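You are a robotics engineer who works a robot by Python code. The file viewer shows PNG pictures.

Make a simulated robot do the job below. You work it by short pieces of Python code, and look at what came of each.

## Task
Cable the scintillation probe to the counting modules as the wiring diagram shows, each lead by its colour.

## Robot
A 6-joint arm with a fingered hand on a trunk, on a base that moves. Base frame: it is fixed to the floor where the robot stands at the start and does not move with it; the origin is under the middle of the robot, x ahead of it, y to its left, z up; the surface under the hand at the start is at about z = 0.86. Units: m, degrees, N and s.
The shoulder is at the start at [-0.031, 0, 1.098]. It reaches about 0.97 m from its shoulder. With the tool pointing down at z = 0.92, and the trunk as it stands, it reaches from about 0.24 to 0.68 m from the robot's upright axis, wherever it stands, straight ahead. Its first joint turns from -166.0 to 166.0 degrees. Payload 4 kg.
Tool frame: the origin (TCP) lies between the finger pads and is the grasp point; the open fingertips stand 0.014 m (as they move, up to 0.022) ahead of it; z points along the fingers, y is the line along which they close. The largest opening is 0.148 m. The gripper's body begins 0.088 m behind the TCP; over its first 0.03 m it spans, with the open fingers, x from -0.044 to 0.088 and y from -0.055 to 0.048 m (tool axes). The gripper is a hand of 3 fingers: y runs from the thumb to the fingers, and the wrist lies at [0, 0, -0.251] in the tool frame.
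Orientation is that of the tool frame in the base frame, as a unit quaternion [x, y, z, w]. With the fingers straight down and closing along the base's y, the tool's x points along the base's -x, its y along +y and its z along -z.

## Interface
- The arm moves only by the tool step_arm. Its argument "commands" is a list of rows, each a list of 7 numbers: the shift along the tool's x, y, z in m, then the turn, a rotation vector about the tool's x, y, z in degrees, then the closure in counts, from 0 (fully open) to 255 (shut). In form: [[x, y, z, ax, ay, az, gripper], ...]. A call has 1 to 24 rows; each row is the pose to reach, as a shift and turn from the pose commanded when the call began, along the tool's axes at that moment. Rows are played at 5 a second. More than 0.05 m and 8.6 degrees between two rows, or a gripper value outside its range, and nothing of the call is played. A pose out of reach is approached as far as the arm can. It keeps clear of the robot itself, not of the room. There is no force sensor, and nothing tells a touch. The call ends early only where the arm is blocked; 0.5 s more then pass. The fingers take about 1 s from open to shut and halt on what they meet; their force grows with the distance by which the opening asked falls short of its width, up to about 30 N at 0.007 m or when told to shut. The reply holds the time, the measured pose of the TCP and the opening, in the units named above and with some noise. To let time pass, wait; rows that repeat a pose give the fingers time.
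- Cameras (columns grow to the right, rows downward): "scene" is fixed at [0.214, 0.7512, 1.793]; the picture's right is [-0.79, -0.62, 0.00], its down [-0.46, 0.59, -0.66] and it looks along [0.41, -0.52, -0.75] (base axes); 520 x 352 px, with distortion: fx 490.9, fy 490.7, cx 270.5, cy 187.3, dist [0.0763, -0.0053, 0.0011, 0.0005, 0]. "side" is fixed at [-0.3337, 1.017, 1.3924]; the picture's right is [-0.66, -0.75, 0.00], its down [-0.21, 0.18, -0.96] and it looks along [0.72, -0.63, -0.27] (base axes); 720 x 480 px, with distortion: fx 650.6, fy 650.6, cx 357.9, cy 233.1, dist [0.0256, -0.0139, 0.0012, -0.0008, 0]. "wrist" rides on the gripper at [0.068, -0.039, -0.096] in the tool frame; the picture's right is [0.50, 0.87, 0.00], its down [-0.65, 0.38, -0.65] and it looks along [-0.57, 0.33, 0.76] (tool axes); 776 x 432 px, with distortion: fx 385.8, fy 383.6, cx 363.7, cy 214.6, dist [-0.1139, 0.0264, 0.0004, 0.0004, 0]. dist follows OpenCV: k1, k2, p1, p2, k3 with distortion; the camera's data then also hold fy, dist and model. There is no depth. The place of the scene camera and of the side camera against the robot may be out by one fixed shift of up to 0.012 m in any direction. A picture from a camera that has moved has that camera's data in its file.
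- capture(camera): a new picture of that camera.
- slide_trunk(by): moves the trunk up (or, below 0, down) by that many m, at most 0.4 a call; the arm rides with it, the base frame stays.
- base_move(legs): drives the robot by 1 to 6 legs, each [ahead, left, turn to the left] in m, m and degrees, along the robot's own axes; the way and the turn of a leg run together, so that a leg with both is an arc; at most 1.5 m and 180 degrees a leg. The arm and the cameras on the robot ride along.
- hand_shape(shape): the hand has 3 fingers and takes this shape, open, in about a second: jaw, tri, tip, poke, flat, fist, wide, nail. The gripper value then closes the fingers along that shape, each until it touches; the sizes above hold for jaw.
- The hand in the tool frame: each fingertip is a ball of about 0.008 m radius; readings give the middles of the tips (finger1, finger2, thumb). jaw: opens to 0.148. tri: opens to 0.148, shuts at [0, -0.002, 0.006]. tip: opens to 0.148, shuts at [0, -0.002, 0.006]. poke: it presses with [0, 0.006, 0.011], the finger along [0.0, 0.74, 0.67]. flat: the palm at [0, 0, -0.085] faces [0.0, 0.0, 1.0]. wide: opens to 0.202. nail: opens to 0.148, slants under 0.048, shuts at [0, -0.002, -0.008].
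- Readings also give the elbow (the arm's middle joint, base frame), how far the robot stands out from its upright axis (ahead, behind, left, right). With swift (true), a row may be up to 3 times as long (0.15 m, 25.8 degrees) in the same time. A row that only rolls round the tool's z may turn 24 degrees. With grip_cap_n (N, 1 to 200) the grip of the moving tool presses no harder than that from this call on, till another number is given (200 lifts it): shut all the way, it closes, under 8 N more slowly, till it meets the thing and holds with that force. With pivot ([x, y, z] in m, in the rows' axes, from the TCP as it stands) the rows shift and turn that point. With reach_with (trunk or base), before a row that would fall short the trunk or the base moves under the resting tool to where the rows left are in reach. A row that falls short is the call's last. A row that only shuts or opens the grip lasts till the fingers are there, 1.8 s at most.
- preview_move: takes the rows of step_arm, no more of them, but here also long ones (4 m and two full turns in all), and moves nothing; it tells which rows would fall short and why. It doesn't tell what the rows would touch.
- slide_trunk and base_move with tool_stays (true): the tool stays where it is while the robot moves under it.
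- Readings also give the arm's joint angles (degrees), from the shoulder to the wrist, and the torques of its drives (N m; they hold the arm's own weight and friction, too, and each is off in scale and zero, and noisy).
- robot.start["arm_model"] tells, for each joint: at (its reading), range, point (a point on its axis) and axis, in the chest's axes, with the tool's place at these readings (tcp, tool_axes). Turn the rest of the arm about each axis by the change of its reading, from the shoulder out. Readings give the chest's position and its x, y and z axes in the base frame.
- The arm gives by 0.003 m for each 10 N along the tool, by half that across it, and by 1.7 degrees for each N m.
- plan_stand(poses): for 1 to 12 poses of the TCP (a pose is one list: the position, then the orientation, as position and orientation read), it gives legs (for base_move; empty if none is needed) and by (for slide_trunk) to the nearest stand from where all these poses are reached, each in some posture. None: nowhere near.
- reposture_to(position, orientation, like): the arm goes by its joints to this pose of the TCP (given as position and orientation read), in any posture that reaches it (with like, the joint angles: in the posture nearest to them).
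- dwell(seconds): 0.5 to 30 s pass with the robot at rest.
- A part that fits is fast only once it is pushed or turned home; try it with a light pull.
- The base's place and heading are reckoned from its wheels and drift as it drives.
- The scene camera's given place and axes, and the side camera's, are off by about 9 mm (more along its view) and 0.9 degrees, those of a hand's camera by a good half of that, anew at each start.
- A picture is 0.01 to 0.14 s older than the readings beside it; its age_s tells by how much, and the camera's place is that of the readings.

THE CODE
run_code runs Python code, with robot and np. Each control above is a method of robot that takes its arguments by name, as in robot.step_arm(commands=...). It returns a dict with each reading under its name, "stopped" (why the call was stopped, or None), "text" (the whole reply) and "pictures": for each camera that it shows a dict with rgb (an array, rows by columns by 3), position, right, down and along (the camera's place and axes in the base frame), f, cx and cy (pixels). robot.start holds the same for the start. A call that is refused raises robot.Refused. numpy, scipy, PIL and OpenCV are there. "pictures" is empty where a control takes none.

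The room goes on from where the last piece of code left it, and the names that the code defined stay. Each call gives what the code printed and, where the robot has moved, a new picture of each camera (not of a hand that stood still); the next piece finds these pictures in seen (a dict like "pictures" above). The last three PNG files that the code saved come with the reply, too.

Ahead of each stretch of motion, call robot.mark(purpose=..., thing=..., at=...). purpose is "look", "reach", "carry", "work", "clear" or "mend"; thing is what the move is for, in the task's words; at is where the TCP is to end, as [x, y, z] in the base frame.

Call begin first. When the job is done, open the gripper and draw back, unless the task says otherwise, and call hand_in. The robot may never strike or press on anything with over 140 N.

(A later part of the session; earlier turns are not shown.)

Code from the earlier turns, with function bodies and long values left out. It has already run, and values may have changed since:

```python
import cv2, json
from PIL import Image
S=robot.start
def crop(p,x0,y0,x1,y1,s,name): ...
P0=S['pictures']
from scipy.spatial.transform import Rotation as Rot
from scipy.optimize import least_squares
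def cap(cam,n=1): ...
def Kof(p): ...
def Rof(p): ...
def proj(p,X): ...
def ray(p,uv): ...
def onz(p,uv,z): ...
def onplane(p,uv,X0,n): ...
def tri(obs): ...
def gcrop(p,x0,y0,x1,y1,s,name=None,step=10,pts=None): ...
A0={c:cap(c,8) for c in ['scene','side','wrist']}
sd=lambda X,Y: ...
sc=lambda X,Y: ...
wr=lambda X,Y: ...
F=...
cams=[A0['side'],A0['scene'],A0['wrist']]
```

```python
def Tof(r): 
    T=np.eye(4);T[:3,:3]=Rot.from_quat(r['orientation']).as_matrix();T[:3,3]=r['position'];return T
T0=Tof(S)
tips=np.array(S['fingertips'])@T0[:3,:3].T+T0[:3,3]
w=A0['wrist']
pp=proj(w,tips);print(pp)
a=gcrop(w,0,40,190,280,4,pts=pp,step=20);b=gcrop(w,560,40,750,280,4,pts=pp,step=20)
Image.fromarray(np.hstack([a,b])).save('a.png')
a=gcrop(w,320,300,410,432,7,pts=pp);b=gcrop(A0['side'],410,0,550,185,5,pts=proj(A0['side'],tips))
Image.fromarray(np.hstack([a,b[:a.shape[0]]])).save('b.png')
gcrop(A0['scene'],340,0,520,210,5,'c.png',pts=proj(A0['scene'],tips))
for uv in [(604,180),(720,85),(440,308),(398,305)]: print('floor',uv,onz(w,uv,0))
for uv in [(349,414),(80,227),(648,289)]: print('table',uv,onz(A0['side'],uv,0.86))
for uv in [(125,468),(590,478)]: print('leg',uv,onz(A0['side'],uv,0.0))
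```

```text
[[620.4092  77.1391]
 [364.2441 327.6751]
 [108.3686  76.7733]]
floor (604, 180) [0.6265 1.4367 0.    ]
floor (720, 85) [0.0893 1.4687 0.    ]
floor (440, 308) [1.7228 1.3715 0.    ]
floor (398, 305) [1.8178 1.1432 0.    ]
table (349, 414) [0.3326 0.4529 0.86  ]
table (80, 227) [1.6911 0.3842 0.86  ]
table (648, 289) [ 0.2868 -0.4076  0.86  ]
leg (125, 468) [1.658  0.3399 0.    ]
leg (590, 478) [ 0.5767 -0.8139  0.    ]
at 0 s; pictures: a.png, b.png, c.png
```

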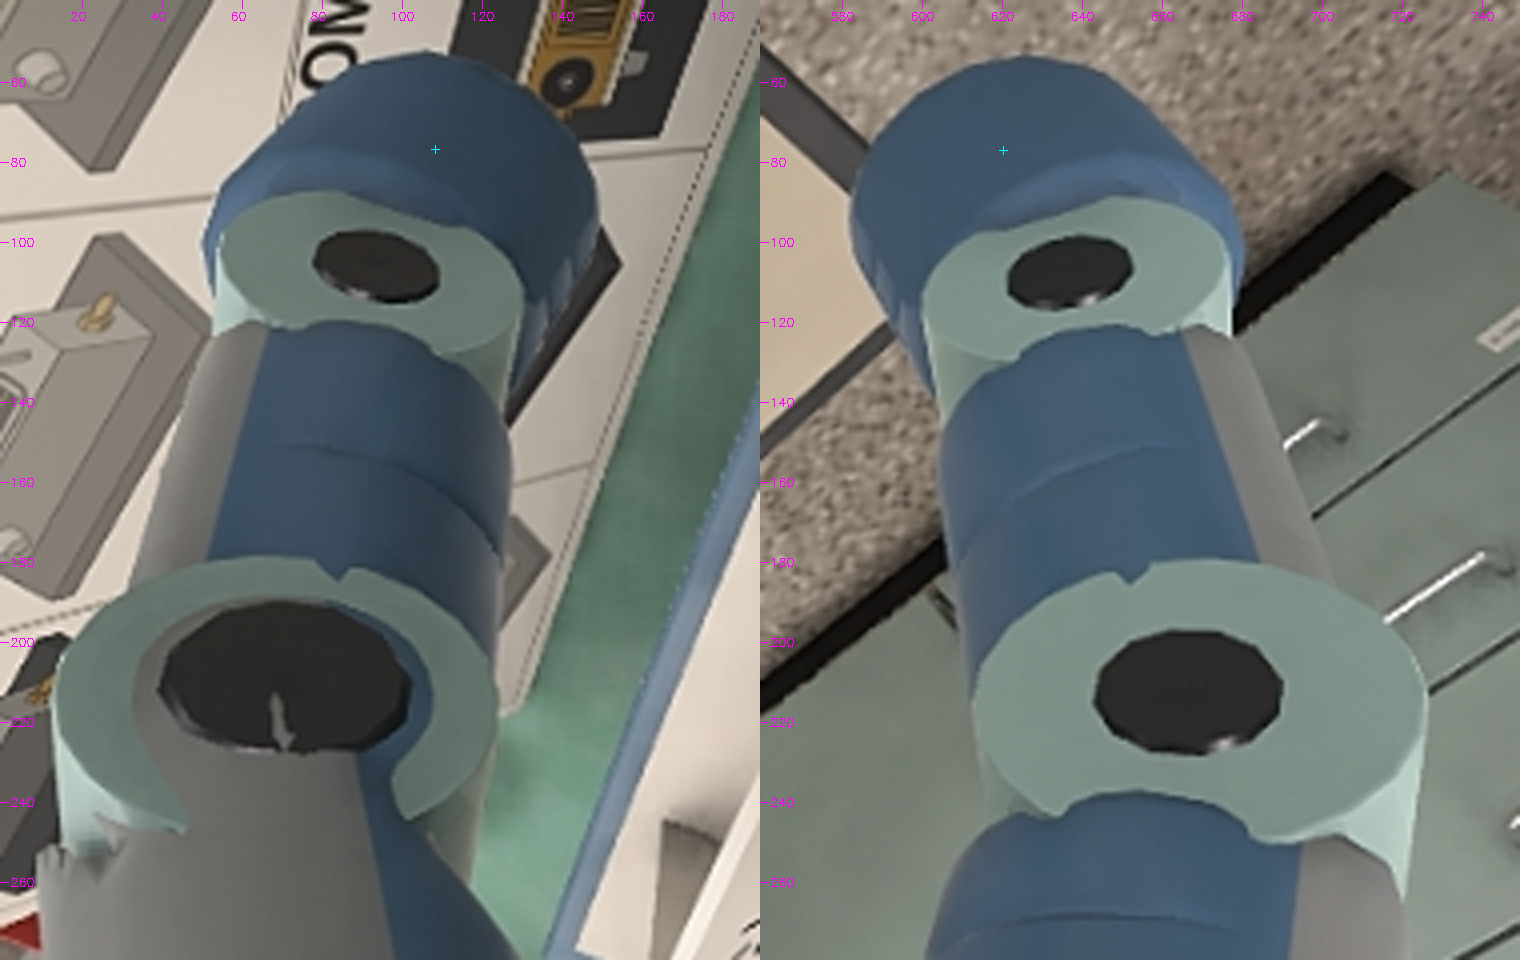

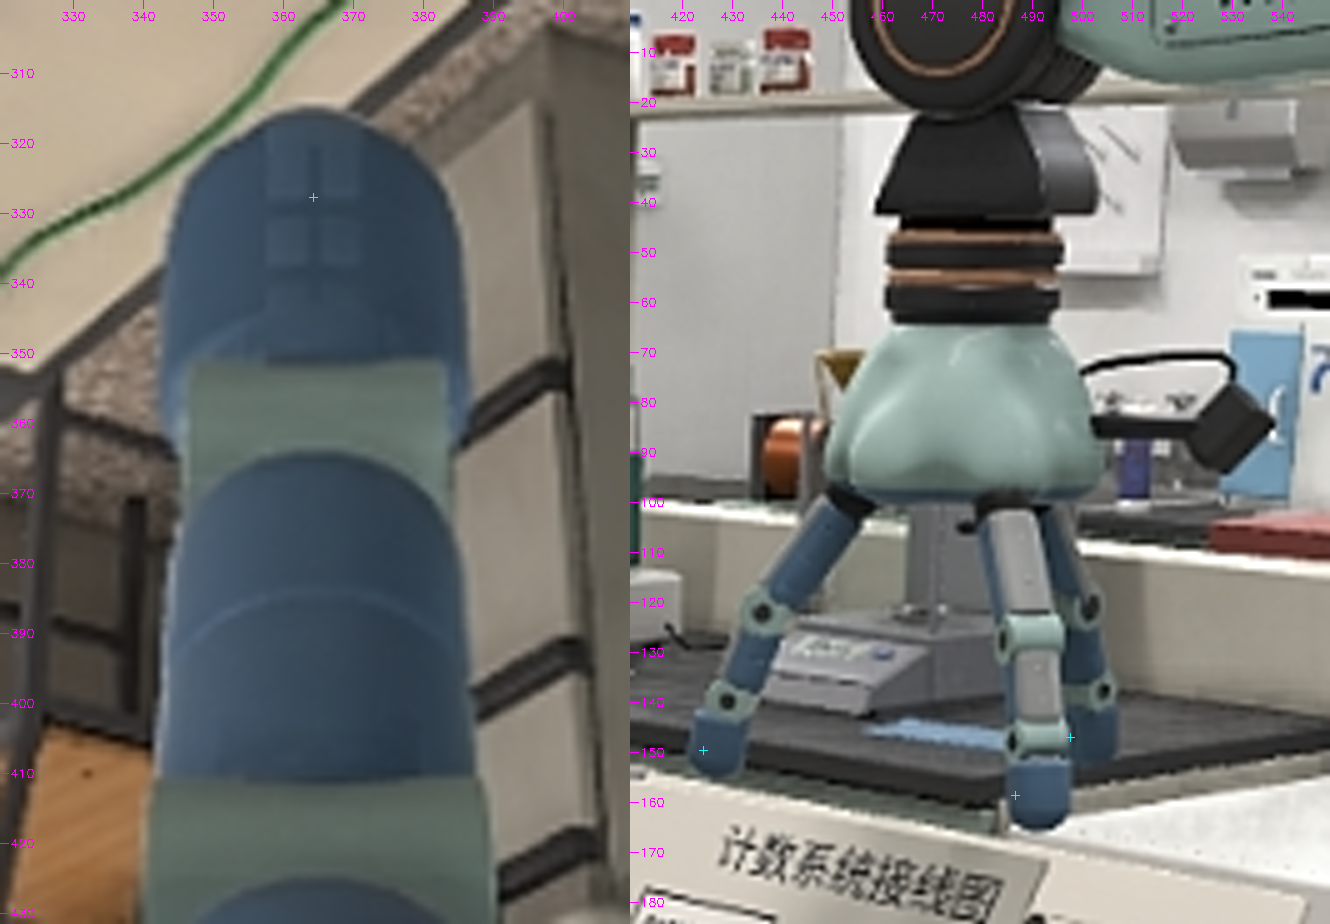

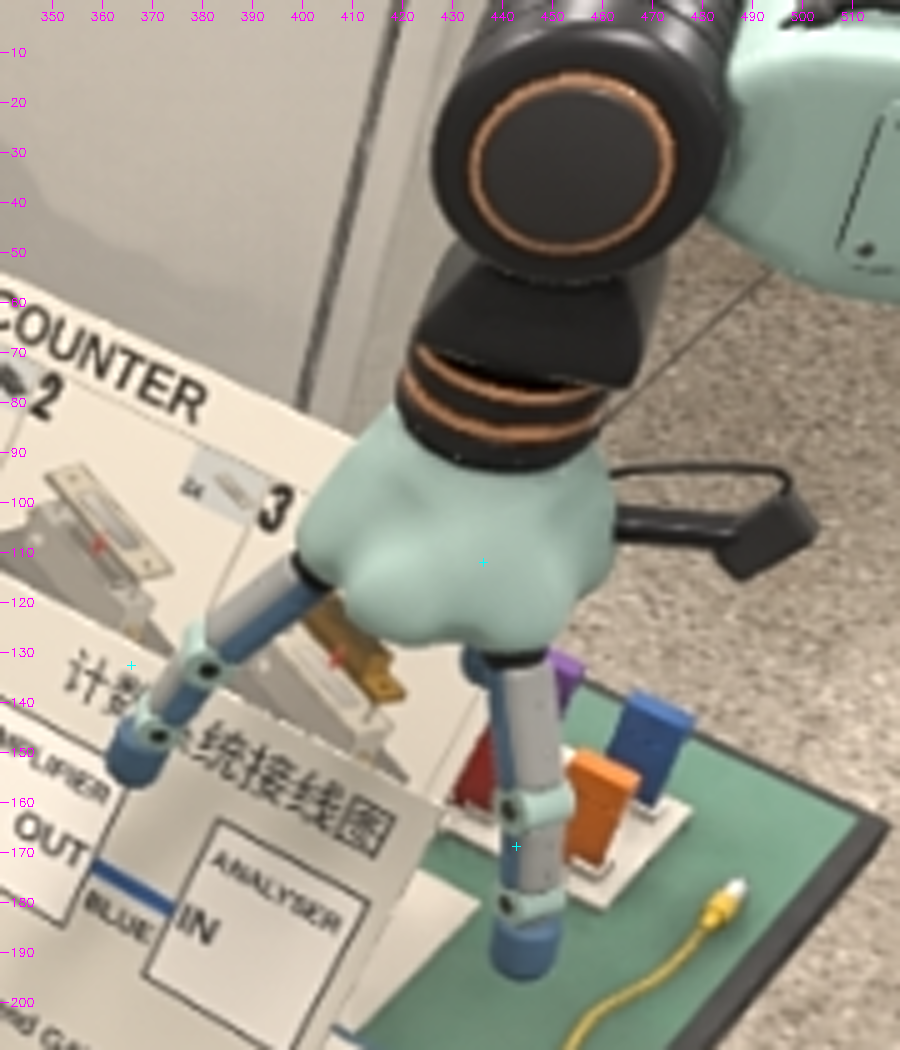

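```python
sd2=lambda X,Y:(470+X/7-.5,240+Y/7-.5)
sc2=lambda X,Y:(400+X/7-.5,130+Y/7-.5)
wr2=lambda X,Y:(220+X/9-.5,290+Y/9-.5)
O={k:dict(zip(['side','scene','wrist'],v)) for k,v in F.items()}
O['r2tip']['wrist']=wr2(234,527);O['r2mid']['wrist']=wr2(288,480);O['b2mid']['wrist']=wr2(484,497);O['g2mid']['wrist']=wr2(803,547)
O['y2mid']={'side':sd2(957,367),'scene':sc2(603,344)}
O['tabc']={'side':sd2(1247,342),'scene':sc2(826,242)}
O['matc']={'side':sd2(1195,337),'scene':sc2(782,236)}
O['plc']={'side':sd2(916,303),'scene':sc2(551,222)}
O['cardc']={'side':sd2(547,357),'scene':sc2(253,354)}
O['matfar']={'scene':sc(28,362),'wrist':wr2(940,570),'side':sd(3,294)}
O['cross']={'side':sd(417,330),'scene':sc(441,386),'wrist':wr2(803,115)}
O['rackTRb']={'side':sd2(272,166),'scene':sc2(189,607)}
O['cardTL']={'side':(250+512/5-.5,130+70/5-.5),'scene':(160+503/5-.5,60+65/5-.5)}
O['cardTR']={'side':(250+1216/5-.5,130+211/5-.5),'scene':(160+1343/5-.5,60+510/5-.5),'wrist':(130+371/2.5-.5,171/2.5-.5)}
O['cardBR']={'side':(250+1003/5-.5,130+714/5-.5),'scene':(160+1118/5-.5,60+948/5-.5),'wrist':wr(272,288)}
tipobs={'side':[(491.1,160.5),(426.7,149.5),(501.5,147.5)],'scene':[(444.3,190),(366.7,152.5),(436.5,131.5)]}
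def adj(p,d):
    q=dict(p);R=Rot.from_rotvec(d[3:]).as_matrix()@Rof(p)
    q['right'],q['down'],q['along']=R;q['position']=p['position']+d[:3];return q
names=list(O);X0=np.array([tri([(A0[c],uv) for c,uv in O[k].items()])[0] for k in names])
socks=['bias','sig','ampin','ampout','hv','test','prein','preout','gate','anin']
def unpack(x):
    return {c:adj(A0[c],x[6*i:6*i+6]) for i,c in enumerate(['side','scene','wrist'])},x[18],dict(zip(names,x[19:].reshape(-1,3)))
def res(x):
    C,zt,X=unpack(x);r=[]
    for k in names:
        for c,uv in O[k].items(): r+=list((proj(C[c],X[k])[0]-uv)/0.5)
    for c in tipobs: r+=list(((proj(C[c],tips)-np.array(tipobs[c]))/0.8).ravel())
    r+=list(x[0:3]/0.01)+list(x[3:6]/0.012)+list(x[6:9]/0.01)+list(x[9:12]/0.012)+list(x[12:15]/0.003)+list(x[15:18]/0.006)
    r.append((zt-0.86)/0.005)
    for k in ['bmid','gmid','ymid','b2mid','g2mid','y2mid']: r.append((X[k][2]-zt-0.007)/0.001)
    for k in ['rmid','r2mid']: r.append((X[k][2]-zt-0.009)/0.001)
    for k in ['rackBR','rackBL','probeBR','matc','matfar']: r.append((X[k][2]-zt)/0.0015)
    zs=np.array([X[k][2] for k in socks[2:]]);r+=list((zs-zs.mean())/0.0005)
    r+=list((X['rackTR']-X['rackBR'])[:2]/0.001)+list((X['rackTL']-X['rackBL'])[:2]/0.001)
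    return np.array(r)
sol=least_squares(res,np.r_[np.zeros(18),0.86,X0.ravel()],loss='soft_l1',x_scale=0.01)
C0,zt,XX=unpack(sol.x);D0=sol.x[:18].reshape(3,6)
print(D0[:,:3],np.degrees(D0[:,3:]),zt,np.sqrt(np.mean(res(sol.x)**2)))
for k in names: print(k,XX[k],[np.round(proj(C0[c],XX[k])[0]-uv,1) for c,uv in O[k].items()])
for c in tipobs: print(proj(C0[c],tips)-np.array(tipobs[c]))
```

```text
[[ 0.0203 -0.0035 -0.    ]
 [ 0.0041 -0.0111  0.0142]
 [-0.0024 -0.0042 -0.0014]] [[ 0.0708 -0.347   0.0645]
 [-1.044   0.3945  0.2054]
 [ 0.2858 -0.0732 -0.094 ]] 0.8608404223643822 0.5970604913106721
bias [0.9627 0.1603 0.9142] [array([ 0., -0.]), array([-0.,  0.])]
sig [0.9086 0.1698 0.916 ] [array([ 0., -0.]), array([-0.,  0.])]
ampin [0.8023 0.1414 0.9147] [array([-0.1, -0. ]), array([ 0.1, -0. ])]
ampout [0.7528 0.1445 0.9147] [array([-0.2,  0. ]), array([ 0.2, -0.1])]
hv [0.668  0.1493 0.9147] [array([-0.1, -0. ]), array([ 0.1, -0. ])]
test [0.5943 0.1539 0.9147] [array([-0. , -0.1]), array([0.1, 0.1])]
prein [0.558  0.1566 0.9148] [array([-0. ,  0.1]), array([ 0., -0.])]
preout [0.5226 0.1586 0.9148] [array([0. , 0.1]), array([-0., -0.])]
gate [0.4739 0.1616 0.9148] [array([-0.1,  0.1]), array([ 0.1, -0.1])]
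anin [0.4241 0.1647 0.9147] [array([-0.1, -0. ]), array([ 0.1, -0. ])]
rackBR [0.3851 0.1656 0.863 ] [array([-0.1,  0.3]), array([-0.,  0.])]
rackTR [0.3851 0.166  0.9982] [array([0.2, 0. ]), array([0.3, 0.2]), array([-0.1,  0.1])]
rackBL [0.8393 0.1379 0.8612] [array([0.1, 0.2]), array([ 0.1, -0.2])]
rackTL [0.8391 0.1375 0.9959] [array([ 0.1, -0.1]), array([-0.3,  0.2])]
probeBR [0.8793 0.1712 0.861 ] [array([-0. ,  0.1]), array([ 0. , -0.1])]
btip [0.5138 0.2555 0.8663] [array([-0. , -0.2]), array([-0.1,  0.2]), array([-0.1, -0.1])]
bmid [0.5358 0.2561 0.8674] [array([0.4, 0. ]), array([0.1, 0. ]), array([0.1, 0.4])]
rtip [0.5026 0.2989 0.8685] [array([-0.3,  0. ]), array([ 0.2, -0.1]), array([ 0. , -0.1])]
rmid [0.5463 0.2971 0.8689] [array([0.7, 0. ]), array([ 0.1, -0. ]), array([0.1, 0.6])]
gtip [0.4864 0.387  0.8674] [array([-0.1,  0.1]), array([ 0.2, -0.1]), array([0. , 0.1])]
gmid [0.5079 0.3873 0.8676] [array([0.5, 0.3]), array([-0.1, -0.2]), array([0.1, 0.4])]
ytip [0.3706 0.3003 0.8674] [array([ 0.3, -0. ]), array([-0. ,  0.2]), array([-0.1,  0.2])]
ymid [0.3692 0.2795 0.8686] [array([-0.8, -0.1]), array([-0.2,  0.2]), array([-0.1, -0.8])]
r2tip [1.1654 0.2261 0.8666] [array([0.2, 0.2]), array([-0. ,  0.2]), array([-0.1,  0.3])]
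r2mid [1.1272 0.2293 0.8698] [array([0.2, 0.1]), array([-0.2, -0.4]), array([ 0.2, -0.1])]
b2mid [1.1139 0.2751 0.8677] [array([0.1, 0. ]), array([0. , 0.1]), array([-0. ,  0.2])]
g2mid [1.0926 0.3526 0.8682] [array([-0.2,  0.1]), array([ 0.1, -0. ]), array([-0.1, -0.2])]
y2mid [ 0.3409 -0.305   0.8679] [array([-0.1,  0.1]), array([ 0.1, -0.1])]
tabc [ 0.2986 -0.4149  0.8615] [array([ 0., -0.]), array([-0.,  0.])]
matc [ 0.3127 -0.4087  0.8608] [array([ 0.1, -0.1]), array([-0.1,  0. ])]
plc [ 0.3826 -0.3568  0.8657] [array([ 0.2, -0.1]), array([-0.2,  0.1])]
cardc [ 0.4395 -0.2271  0.8621] [array([-0.2,  0.1]), array([ 0.2, -0.1])]
matfar [1.0991 0.3937 0.8601] [array([-0.1,  0.2]), array([ 0., -0.]), array([ 0.1, -0.4])]
cross [0.9235 0.276  0.8626] [array([-0.7, -0.6]), array([ 0.1, -0.2]), array([ 0.1, -2.7])]
rackTRb [0.3759 0.0217 0.9986] [array([ 0.2, -0.1]), array([-0.2,  0.1])]
cardTL [0.8117 0.0374 1.18  ] [array([-0.,  0.]), array([ 0., -0.])]
cardTR [0.3979 0.059  1.1757] [array([-0.2,  0.1]), array([ 0. , -0.3]), array([ 0., -0.])]
cardBR [0.4038 0.1586 1.0054] [array([-0.3, -0.6]), array([-1.1,  0.1]), array([ 0. , -0.4])]
[[ 0.0443 -0.7313]
 [ 0.4879  0.8473]
 [-0.1962  0.2617]]
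[[-0.6162 -0.5386]
 [ 0.1659 -0.1408]
 [ 0.537   0.3356]]
at 0 s; pictures: none, as the robot has not moved
```

```python
AM=S['arm_model'];JI=[0,1,3,4,5,6]
q0=np.array(AM['at']);PT=np.array(AM['point']);AX=np.array(AM['axis']);RNG=np.array(AM['range'])
def orth(M):
    u,s,vt=np.linalg.svd(M);return u@vt
TC0=np.eye(4);TC0[:3,:3]=orth(np.array(AM['tool_axes']).T);TC0[:3,3]=AM['tcp']
def chest(r):
    T=np.eye(4);T[:3,:3]=orth(np.array(r['chest axes']).T);T[:3,3]=r['chest position'];return T
def fk(q,Tc,links=False):
    T=Tc.copy();L=[]
    for i in JI:
        L.append(T[:3,:3]@PT[i]+T[:3,3])
        R=Rot.from_rotvec(AX[i]/np.linalg.norm(AX[i])*np.radians(q[i]-q0[i])).as_matrix()
        M=np.eye(4);M[:3,:3]=R;M[:3,3]=PT[i]-R@PT[i];T=T@M
    return (T@TC0,np.array(L)) if links else T@TC0
def ik(T,Tc,qi):
    qi=np.array(qi,float)
    def f(x):
        q=qi.copy();q[JI]=x;A=fk(q,Tc)
        return np.r_[(A[:3,3]-T[:3,3])*1000,Rot.from_matrix(A[:3,:3].T@T[:3,:3]).as_rotvec()*300,(x-qi[JI])*1e-3]
    s=least_squares(f,qi[JI]);q=qi.copy();q[JI]=s.x;return q,np.linalg.norm(s.fun[:6])
print(fk(S['joint angles'],chest(S)),T0)
def Rz(d): return Rot.from_euler('z',d,degrees=True).as_matrix()
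def toolR(az,alpha,roll=0):
    # az: heading of the plug's nose; alpha: lean of tool z from straight down; roll about tool z (0: thumb on top)
    a=np.radians(az);al=np.radians(alpha);h=np.array([np.cos(a),np.sin(a),0]);u=np.array([0,0,1.])
    z=np.sin(al)*h-np.cos(al)*u;y=-(np.cos(al)*h+np.sin(al)*u);x=np.cross(y,z)
    return np.stack([x,y,z],1)@Rz(roll)
def mk(p,R):
    T=np.eye(4);T[:3,:3]=R;T[:3,3]=p;return T
def interp(A,B,n):
    rv=Rot.from_matrix(A[:3,:3].T@B[:3,:3]).as_rotvec()
    return [mk(A[:3,3]+(B[:3,3]-A[:3,3])*t,A[:3,:3]@Rot.from_rotvec(rv*t).as_matrix()) for t in np.arange(1,n+1)/n]
def standT(x,y,h,dz=0):
    B=mk([x,y,dz],Rz(h));return B@chest(S),B
def follow(Ts,Tc,q,n=8,verbose=True):
    A=fk(q,Tc)
    for nm,B in Ts:
        qs=[]
        for T in interp(A,B,n):
            q,e=ik(T,Tc,q);qs.append(q)
        qs=np.array(qs)
        if verbose: print(f'{nm:8s}',np.round(q[JI]),round(e,1),'min|j5|',np.round(np.abs(qs[:,5]).min()),'LIM' if ((qs<RNG[:,0]-1e-6)|(qs>RNG[:,1]+1e-6)).any() else '')
        A=B
    return q
for roll in (0,-120):
  for st in [(0.75,0.82,-93.5,0),(0.75,0.85,-93.5,-0.15)]:
    Tc,B=standT(*st);print('---',roll,st)
    al=48
    seq=[('rfar',mk([1.118,0.23,0.87],toolR(-5,al,roll))),('bias',mk([0.967,0.185,0.915],toolR(-100,al,roll))),('bfar',mk([1.105,0.275,0.87],toolR(-5,al,roll))),('ampout',mk([0.754,0.17,0.915],toolR(-93.5,al,roll))),('rnear',mk([0.555,0.297,0.87],toolR(-180,al,roll))),('hv',mk([0.67,0.175,0.915],toolR(-93.5,al,roll))),('bnear',mk([0.545,0.256,0.87],toolR(-180,al,roll))),('anin',mk([0.426,0.19,0.915],toolR(-93.5,al,roll)))]
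    follow(seq,Tc,np.array(S['joint angles']))
print(toolR(-90,45,-120))
for uv in [(158.3,167),(141.5,151),(105,130)]: print(onz(C0['scene'],uv,0.862))
```

```text
[[-1.      0.      0.0006  0.4084]
 [ 0.      1.      0.0008  0.1042]
 [-0.0006  0.0008 -1.      1.2211]
 [ 0.      0.      0.      1.    ]] [[-1.      0.      0.      0.4094]
 [ 0.      1.      0.      0.104 ]
 [ 0.      0.     -1.      1.2205]
 [ 0.      0.      0.      1.    ]]
--- 0 (0.75, 0.82, -93.5, 0)
rfar     [ -20.   54.   70.   62.   48. -293.] 0.0 min|j5| 20.0 LIM
bias     [ -31.   39.   95.  262.   30. -417.] 0.0 min|j5| 14.0 LIM
bfar     [ -20.   48.   84.   69.   45. -303.] 0.0 min|j5| 16.0 LIM
ampout   [  -5.   33.  106.  195.   16. -372.] 0.0 min|j5| 16.0 LIM
rnear    [  -2.   44.   91.  297.   57. -405.] 0.0 min|j5| 21.0 LIM
hv       [   5.   33.  106.  165.   16. -348.] 0.0 min|j5| 16.0 LIM
bnear    [  -1.   49.   80.  300.   59. -411.] 0.0 min|j5| 17.0 LIM
anin     [  30.   42.   88.   96.   25. -295.] 0.0 min|j5| 13.0 LIM
--- 0 (0.75, 0.85, -93.5, -0.15)
rfar     [ -20.   46.   58.   50.   59. -273.] 0.0 min|j5| 30.0 LIM
bias     [-31.  29.  84. -64.  33. -97.] 0.0 min|j5| 7.0 LIM
bfar     [ -20.   38.   74.   54.   54. -281.] 0.0 min|j5| 5.0 LIM
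ampout   [  -5.   22.   95.  -33.    8. -144.] 0.0 min|j5| 6.0 LIM
rnear    [ -2.  33.  83. -54.  67. -63.] 0.0 min|j5| 14.0 
hv       [   5.   22.   95.   30.    8. -213.] 0.0 min|j5| 8.0 LIM
bnear    [ -2.  39.  70. -52.  70. -69.] 0.0 min|j5| 8.0 
anin     [  30.   33.   77.   57.   30. -251.] 0.0 min|j5| 8.0 LIM
--- -120 (0.75, 0.82, -93.5, 0)
rfar     [-20.  54.  70.  62.  48. -53.] 0.0 min|j5| 48.0 
bias     [ -31.   39.   95.  262.   30. -177.] 0.0 min|j5| 14.0 LIM
bfar     [-20.  48.  84.  69.  45. -63.] 0.0 min|j5| 16.0 LIM
ampout   [  -5.   33.  106.  195.   16. -132.] 0.0 min|j5| 16.0 LIM
rnear    [  -2.   44.   91.  297.   57. -165.] 0.0 min|j5| 21.0 LIM
hv       [   5.   33.  106.  165.   16. -108.] 0.0 min|j5| 16.0 LIM
bnear    [  -1.   49.   81.  300.   59. -171.] 0.0 min|j5| 17.0 LIM
anin     [ 30.  42.  88.  96.  25. -55.] 0.0 min|j5| 13.0 LIM
--- -120 (0.75, 0.85, -93.5, -0.15)
rfar     [-20.  46.  58.  50.  59. -33.] 0.0 min|j5| 59.0 
bias     [-31.  29.  84. -64.  33. 143.] 0.0 min|j5| 7.0 
bfar     [-20.  38.  74.  54.  54. -41.] 0.0 min|j5| 5.0 
ampout   [ -5.  22.  95. -33.   8.  96.] 0.0 min|j5| 6.0 
rnear    [ -2.  33.  83. -54.  67. 177.] 0.0 min|j5| 14.0 LIM
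hv       [ 5. 22. 95. 30.  8. 27.] 0.0 min|j5| 8.0 LIM
bnear    [ -2.  39.  71. -52.  70. 171.] 0.0 min|j5| 8.0 
anin     [ 30.  33.  77.  57.  30. -11.] 0.0 min|j5| 8.0 
[[ 0.5    -0.866   0.    ]
 [-0.6124 -0.3536 -0.7071]
 [ 0.6124  0.3536 -0.7071]]
[1.0473 0.1944 0.862 ]
[1.1307 0.1802 0.862 ]
[1.2802 0.1861 0.862 ]
at 0 s; pictures: none, as the robot has not moved
```

```python
LOG=[]
def show(r,keys=('stopped','clock','position','orientation','grip_width','fingertips','joint angles','joint torques','robot x, y, heading','stands out','chest position','trunk travel left (down, up)')):
    global cur
    cur=r;LOG.append({k:v for k,v in r.items() if k!='pictures'})
    for k in keys:
        if k in r: print(k,r[k])
robot.mark(purpose='reach',thing='red lead',at=[0.25,0.55,1.22])
r=robot.base_move(legs=[[0,0.45,0],[0,0.408,-46.75]]);show(r);print(r['text'][:300])
```

```text
stopped None
clock 8.4
position [0.5086, 0.5804, 1.2198]
orientation [0.4, 0.917, 0.0, -0.001]
grip_width 0.1478
fingertips [[0.0717, 0.0414, 0.0058], [-0.0706, 0.0414, 0.0068], [0.0002, -0.0823, 0.0061]]
joint angles [-15.3, 1.7, 0.0, 84.1, -2.3, 85.6, -74.7]
joint torques [-1.73, -14.58, 1.0, -6.16, 0.12, 0.01, -0.11]
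robot x, y, heading [0.1531, 0.8112, -47.2]
stands out [0.492, 0.293, 0.353, 0.26]
chest position [0.1131, 0.8545, 1.103]
trunk travel left (down, up) [-0.25, 0.067]
clock: 8.4
position: [0.5086, 0.5804, 1.2198]
orientation: [0.4, 0.917, 0.0, -0.001]
grip_width: 0.1478
shape: jaw
fingertips: [[0.0717, 0.0414, 0.0058], [-0.0706, 0.0414, 0.0068], [0.0002, -0.0823, 0.0061]]
joint angles: [-15.3, 1.7, 0.0, 84.1, -2.3, 85.6, -74.7]
joint torques: [-1.73, -14.58, 1.0,
at 8 s; pictures: scene, wrist, side
```

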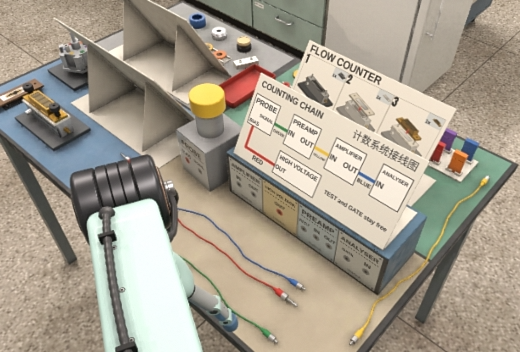

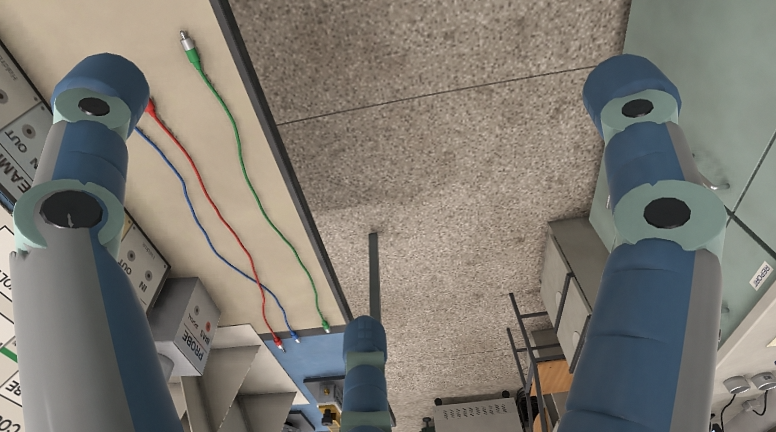

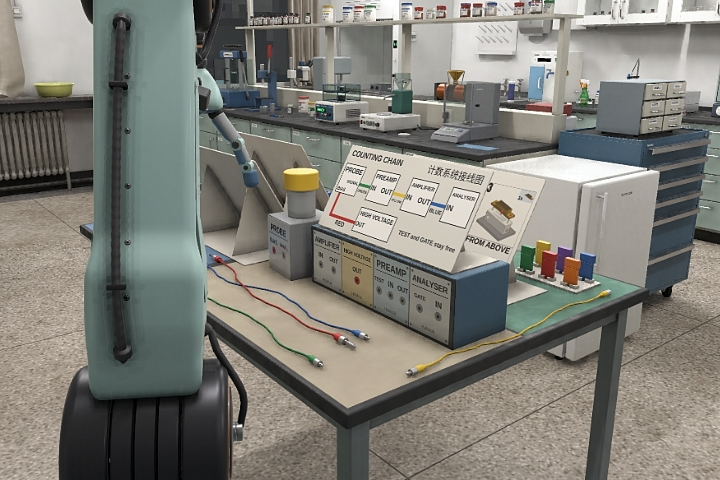

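```python
W1=cap('wrist',3)
for uv in [(545,222),(588,216),(625,50)]: print(onz(W1,uv,0))
robot.mark(purpose='reach',thing='red lead',at=[0.93,0.52,1.22])
r=robot.base_move(legs=[[0,0.408,-46.3],[0,0.33,0]]);show(r)
```

```text
[1.8166 1.0753 0.    ]
[1.8397 1.279  0.    ]
[1.0621 1.361  0.    ]
stopped None
clock 15.3
position [0.907, 0.5011, 1.2204]
orientation [0.736, 0.677, 0.0, -0.001]
grip_width 0.1478
fingertips [[0.0717, 0.0414, 0.0058], [-0.0706, 0.0414, 0.0068], [0.0002, -0.0823, 0.0061]]
joint angles [-15.3, 1.7, 0.0, 84.1, -2.4, 85.6, -74.7]
joint torques [-1.51, -14.89, 1.05, -6.27, 0.09, 0.02, -0.11]
robot x, y, heading [0.8354, 0.917, -94.6]
stands out [0.492, 0.293, 0.355, 0.26]
chest position [0.8425, 0.978, 1.1027]
trunk travel left (down, up) [-0.25, 0.067]
at 15 s; pictures: scene, wrist, side
```

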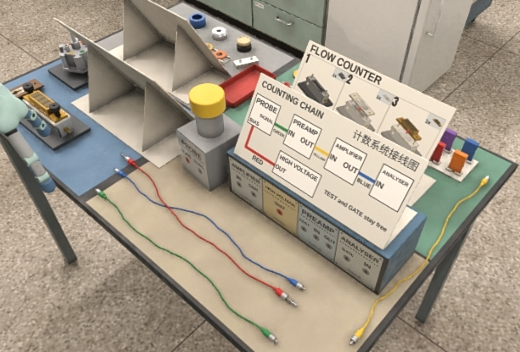

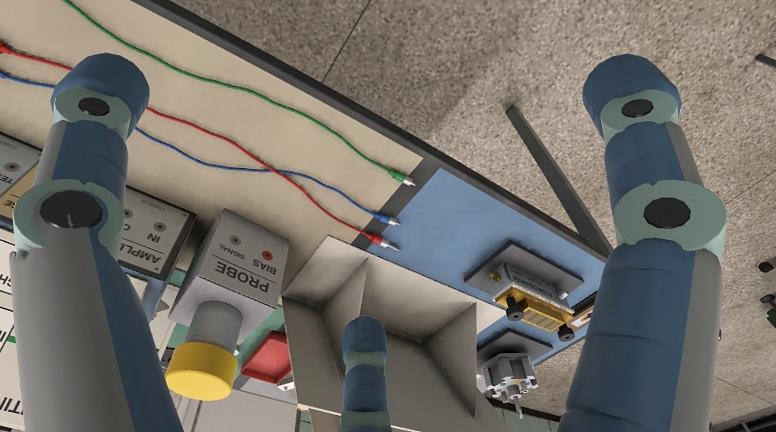

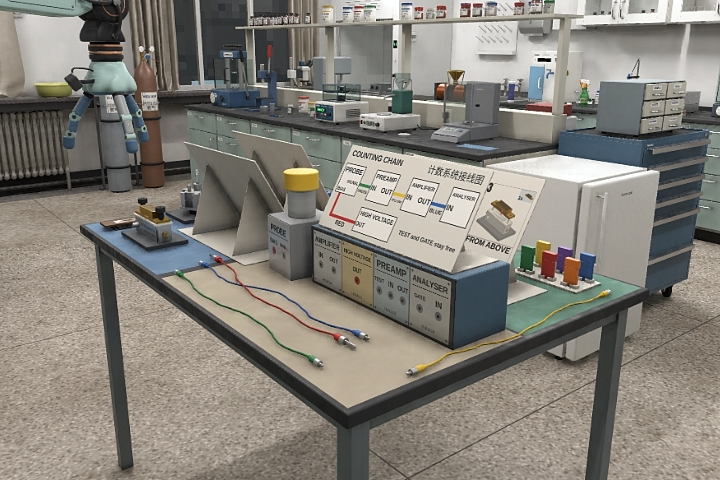

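```python
def capw(n=3):
    p=cap('wrist',n);p['T']=Tof(cur);p['tips']=np.array(cur['fingertips']);return p
W2=capw(4);S2={c:cap(c,4) for c in ['side','scene']}
robot.mark(purpose='reach',thing='red lead',at=[0.907,0.50,1.05])
r=robot.slide_trunk(by=-0.17);show(r);print(r['chest axes'],r['elbow'])
W3=capw(4)
```

```text
stopped None
clock 17.9
position [0.9046, 0.5012, 1.0508]
orientation [0.736, 0.677, 0.0, 0.0]
grip_width 0.1478
fingertips [[0.0717, 0.0414, 0.0058], [-0.0706, 0.0414, 0.0068], [0.0002, -0.0823, 0.0061]]
joint angles [-16.7, -2.6, 0.0, 84.8, -3.7, 85.4, -73.4]
joint torques [-1.49, -14.02, 1.01, -6.13, 0.1, -0.01, -0.13]
robot x, y, heading [0.8351, 0.9171, -94.6]
stands out [0.492, 0.317, 0.354, 0.26]
chest position [0.8421, 0.9752, 0.9367]
trunk travel left (down, up) [-0.08, 0.237]
[[-0.0814, -0.9713, -0.2233], [0.9965, -0.0835, 0.0], [-0.0186, -0.2226, 0.9747]] [0.8377, 0.8417, 1.2927]
at 18 s; pictures: scene, wrist, side
```

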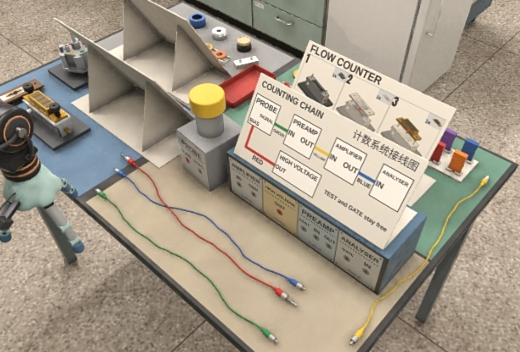

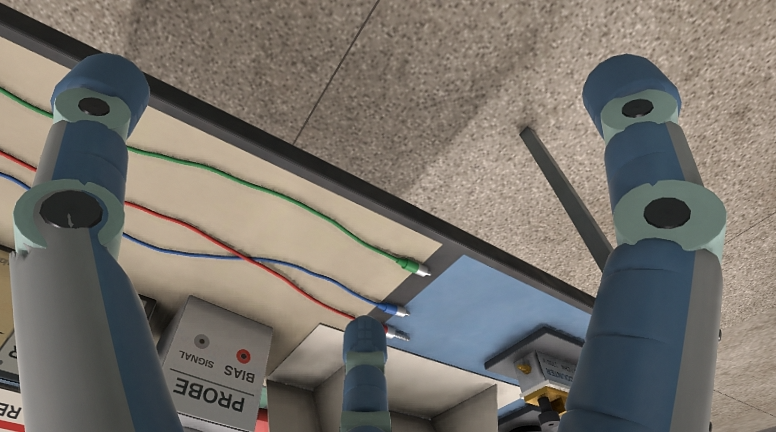

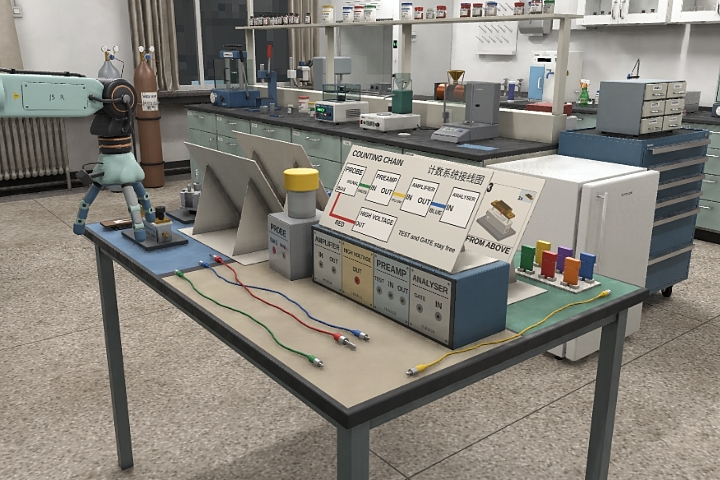

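```python
keys=['bias','sig','ampin','ampout','hv','r2tip','r2mid','b2mid','g2mid','matfar','probeBR','rackBL']
pts=np.array([XX[k] for k in keys])
gcrop(W2,110,150,440,300,5,'a.png',pts=proj(W2,pts))
gcrop(W3,150,230,470,400,5,'b.png',pts=proj(W3,pts))
gcrop(W1,140,240,360,400,6,'c.png',pts=proj(W1,pts))
for p in (W2,W3):
    T=p['T'];print((p['position']-T[:3,3])@T[:3,:3],Rof(p)@T[:3,:3])
```

```text
[ 0.0697 -0.0385 -0.0955] [[ 0.5002  0.8659  0.0008]
 [-0.6542  0.3786 -0.6547]
 [-0.5672  0.327   0.7559]]
[ 0.0696 -0.0373 -0.0966] [[ 0.5004  0.8658  0.0001]
 [-0.6543  0.3783 -0.6548]
 [-0.567   0.3276  0.7558]]
at 18 s; pictures: a.png, b.png, c.png
```

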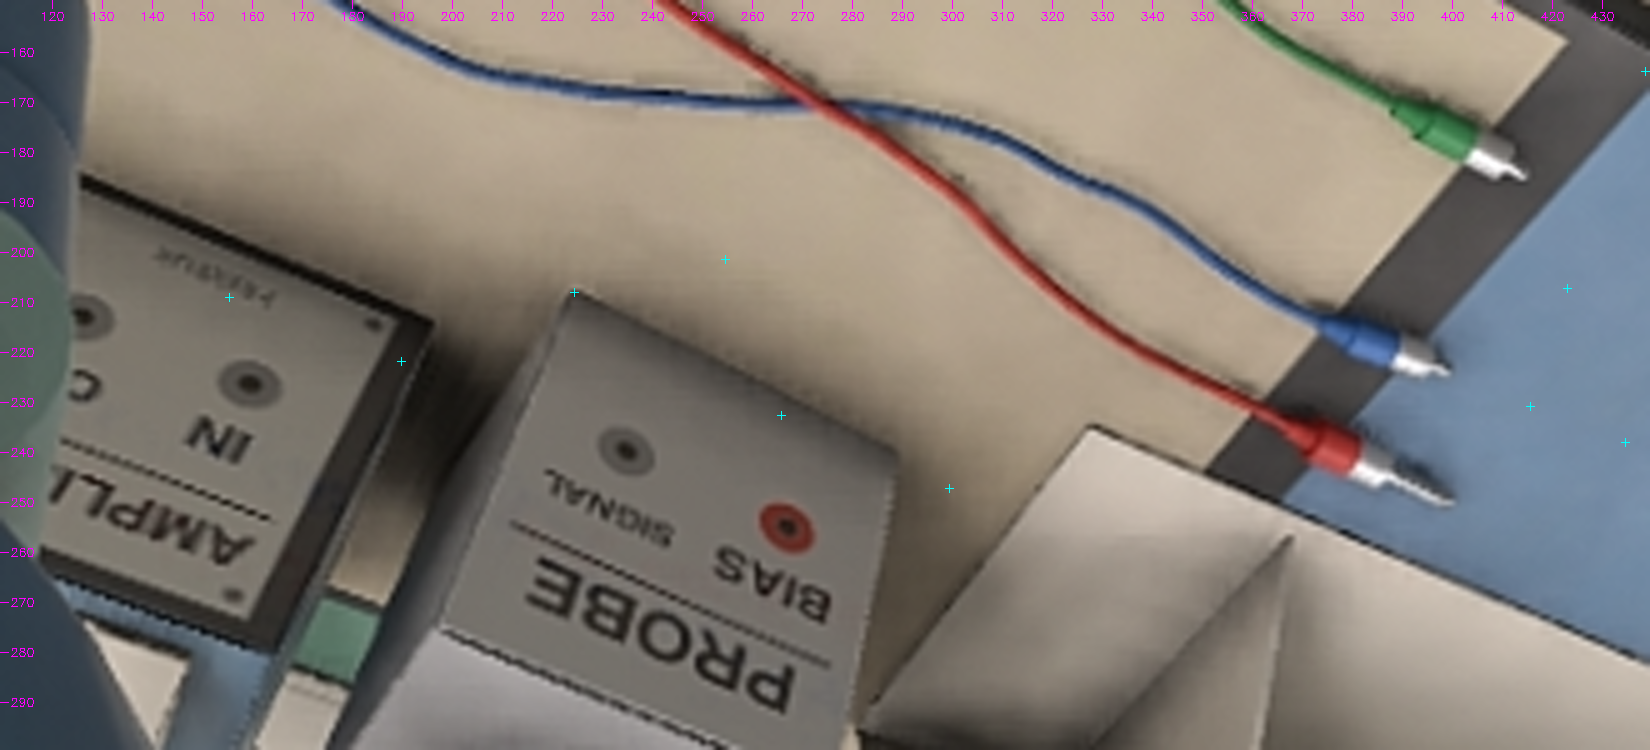

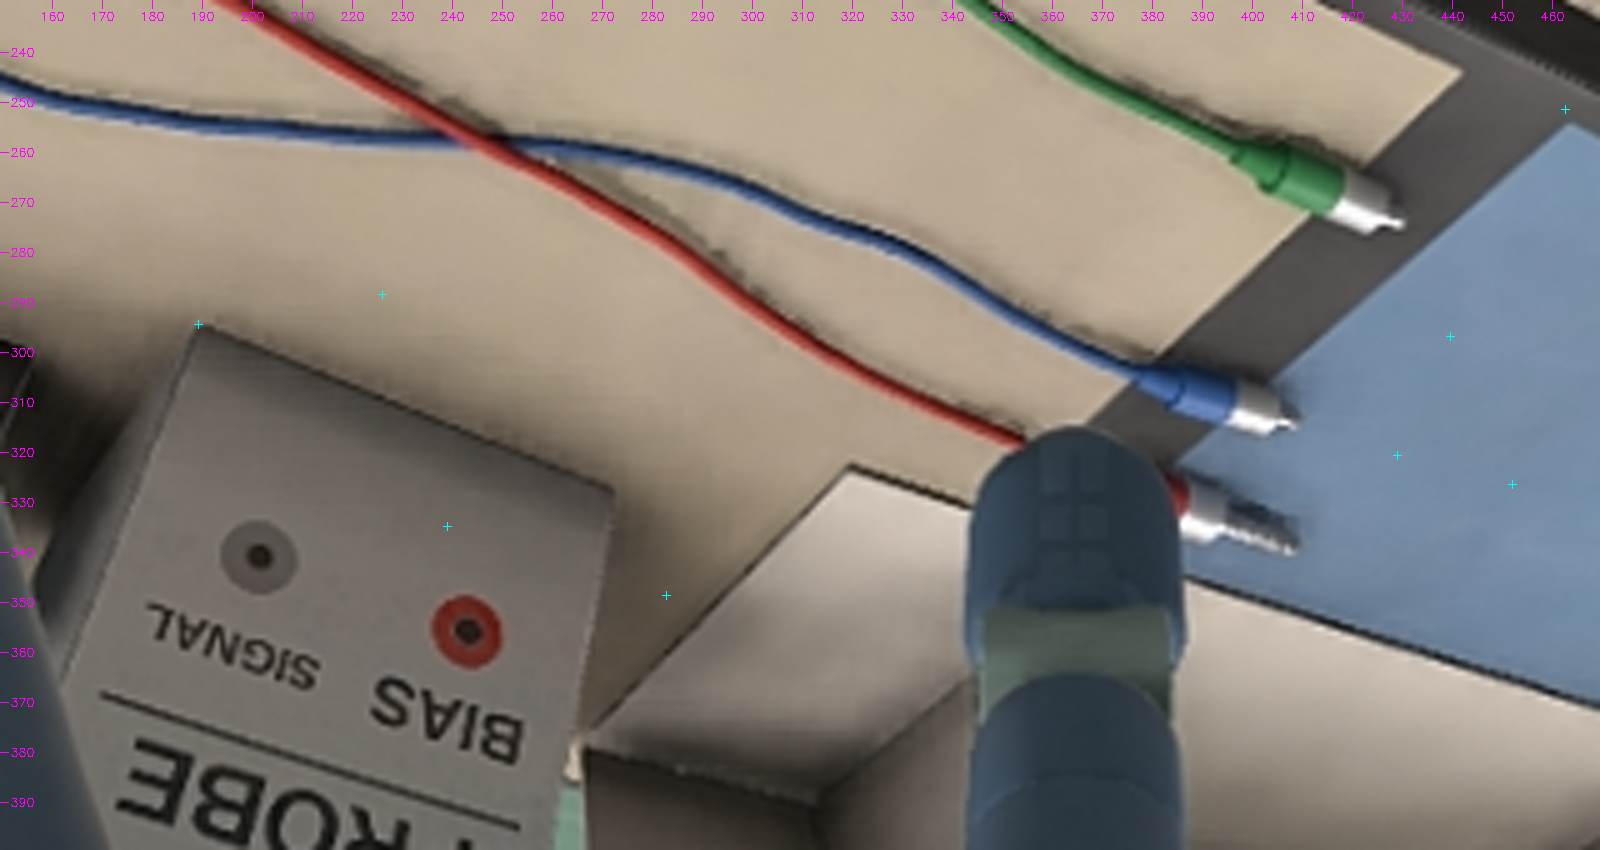

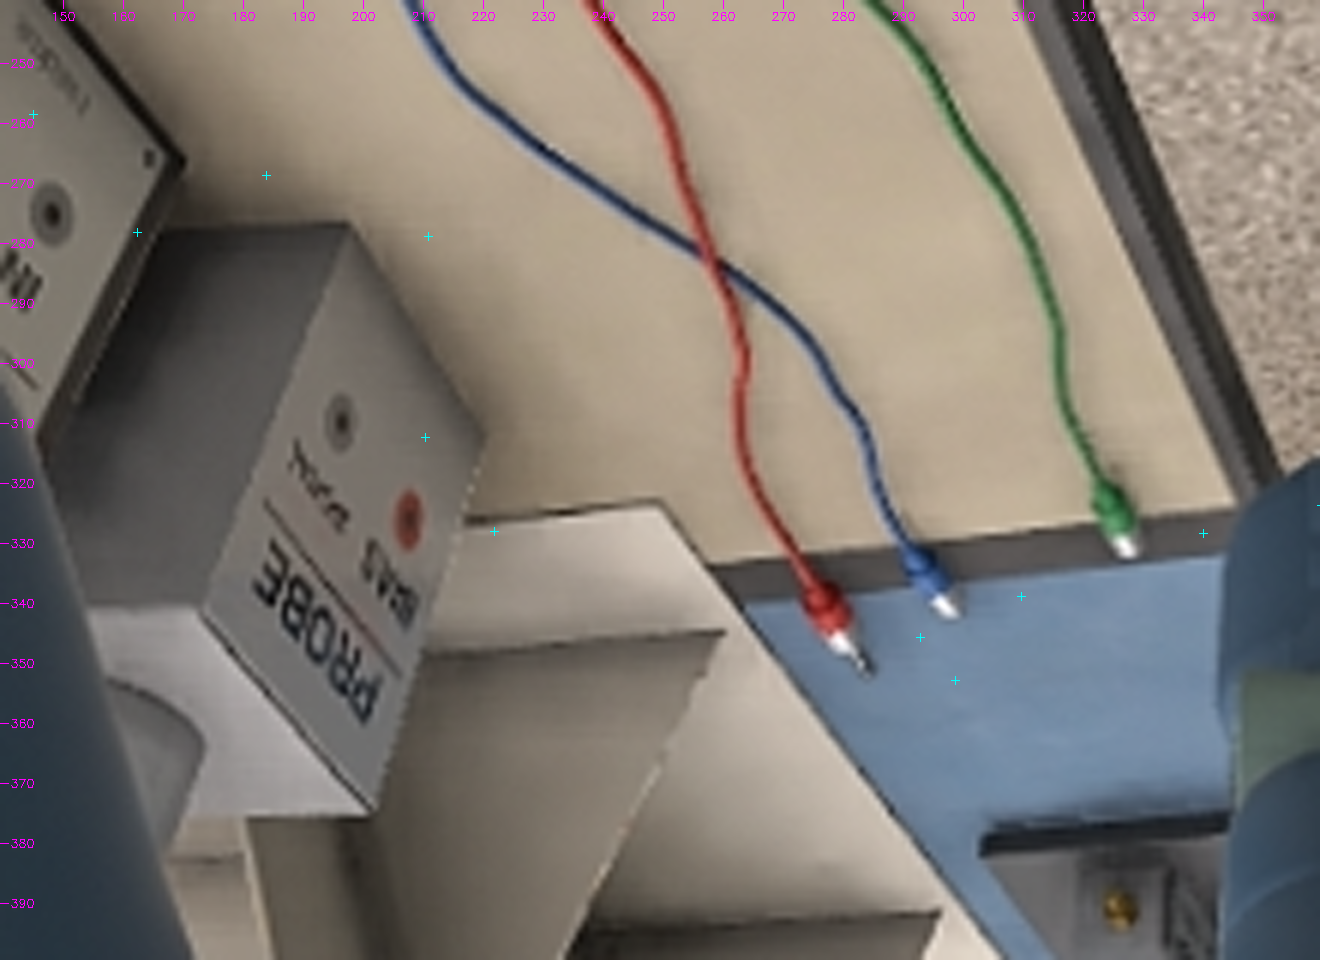

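```python
L=[robot.capture(camera='wrist')['pictures']['wrist'] for i in range(12)]
print(np.array([p['position'] for p in L]));print(np.array([p['along'] for p in L]))
print(np.std([p['rgb'].astype(float) for p in L],0).mean())
print(cur['pictures'].keys(),seen['wrist']['position'],cur['position'])
```

```text
[[0.8732 0.5737 1.1474]
 [0.8732 0.5737 1.1474]
 [0.8732 0.5737 1.1474]
 [0.8732 0.5737 1.1474]
 [0.8732 0.5737 1.1474]
 [0.8732 0.5737 1.1474]
 [0.8732 0.5737 1.1474]
 [0.8732 0.5737 1.1474]
 [0.8732 0.5737 1.1474]
 [0.8732 0.5737 1.1474]
 [0.8732 0.5737 1.1474]
 [0.8732 0.5737 1.1474]]
[[ 0.2792 -0.5923 -0.7558]
 [ 0.2792 -0.5923 -0.7558]
 [ 0.2792 -0.5923 -0.7558]
 [ 0.2792 -0.5923 -0.7558]
 [ 0.2792 -0.5923 -0.7558]
 [ 0.2792 -0.5923 -0.7558]
 [ 0.2792 -0.5923 -0.7558]
 [ 0.2792 -0.5923 -0.7558]
 [ 0.2792 -0.5923 -0.7558]
 [ 0.2792 -0.5923 -0.7558]
 [ 0.2792 -0.5923 -0.7558]
 [ 0.2792 -0.5923 -0.7558]]
4.119887598587494
dict_keys([]) [0.8732 0.5737 1.1474] [0.9046, 0.5012, 1.0508]
at 18 s; pictures: none, as the robot has not moved
```

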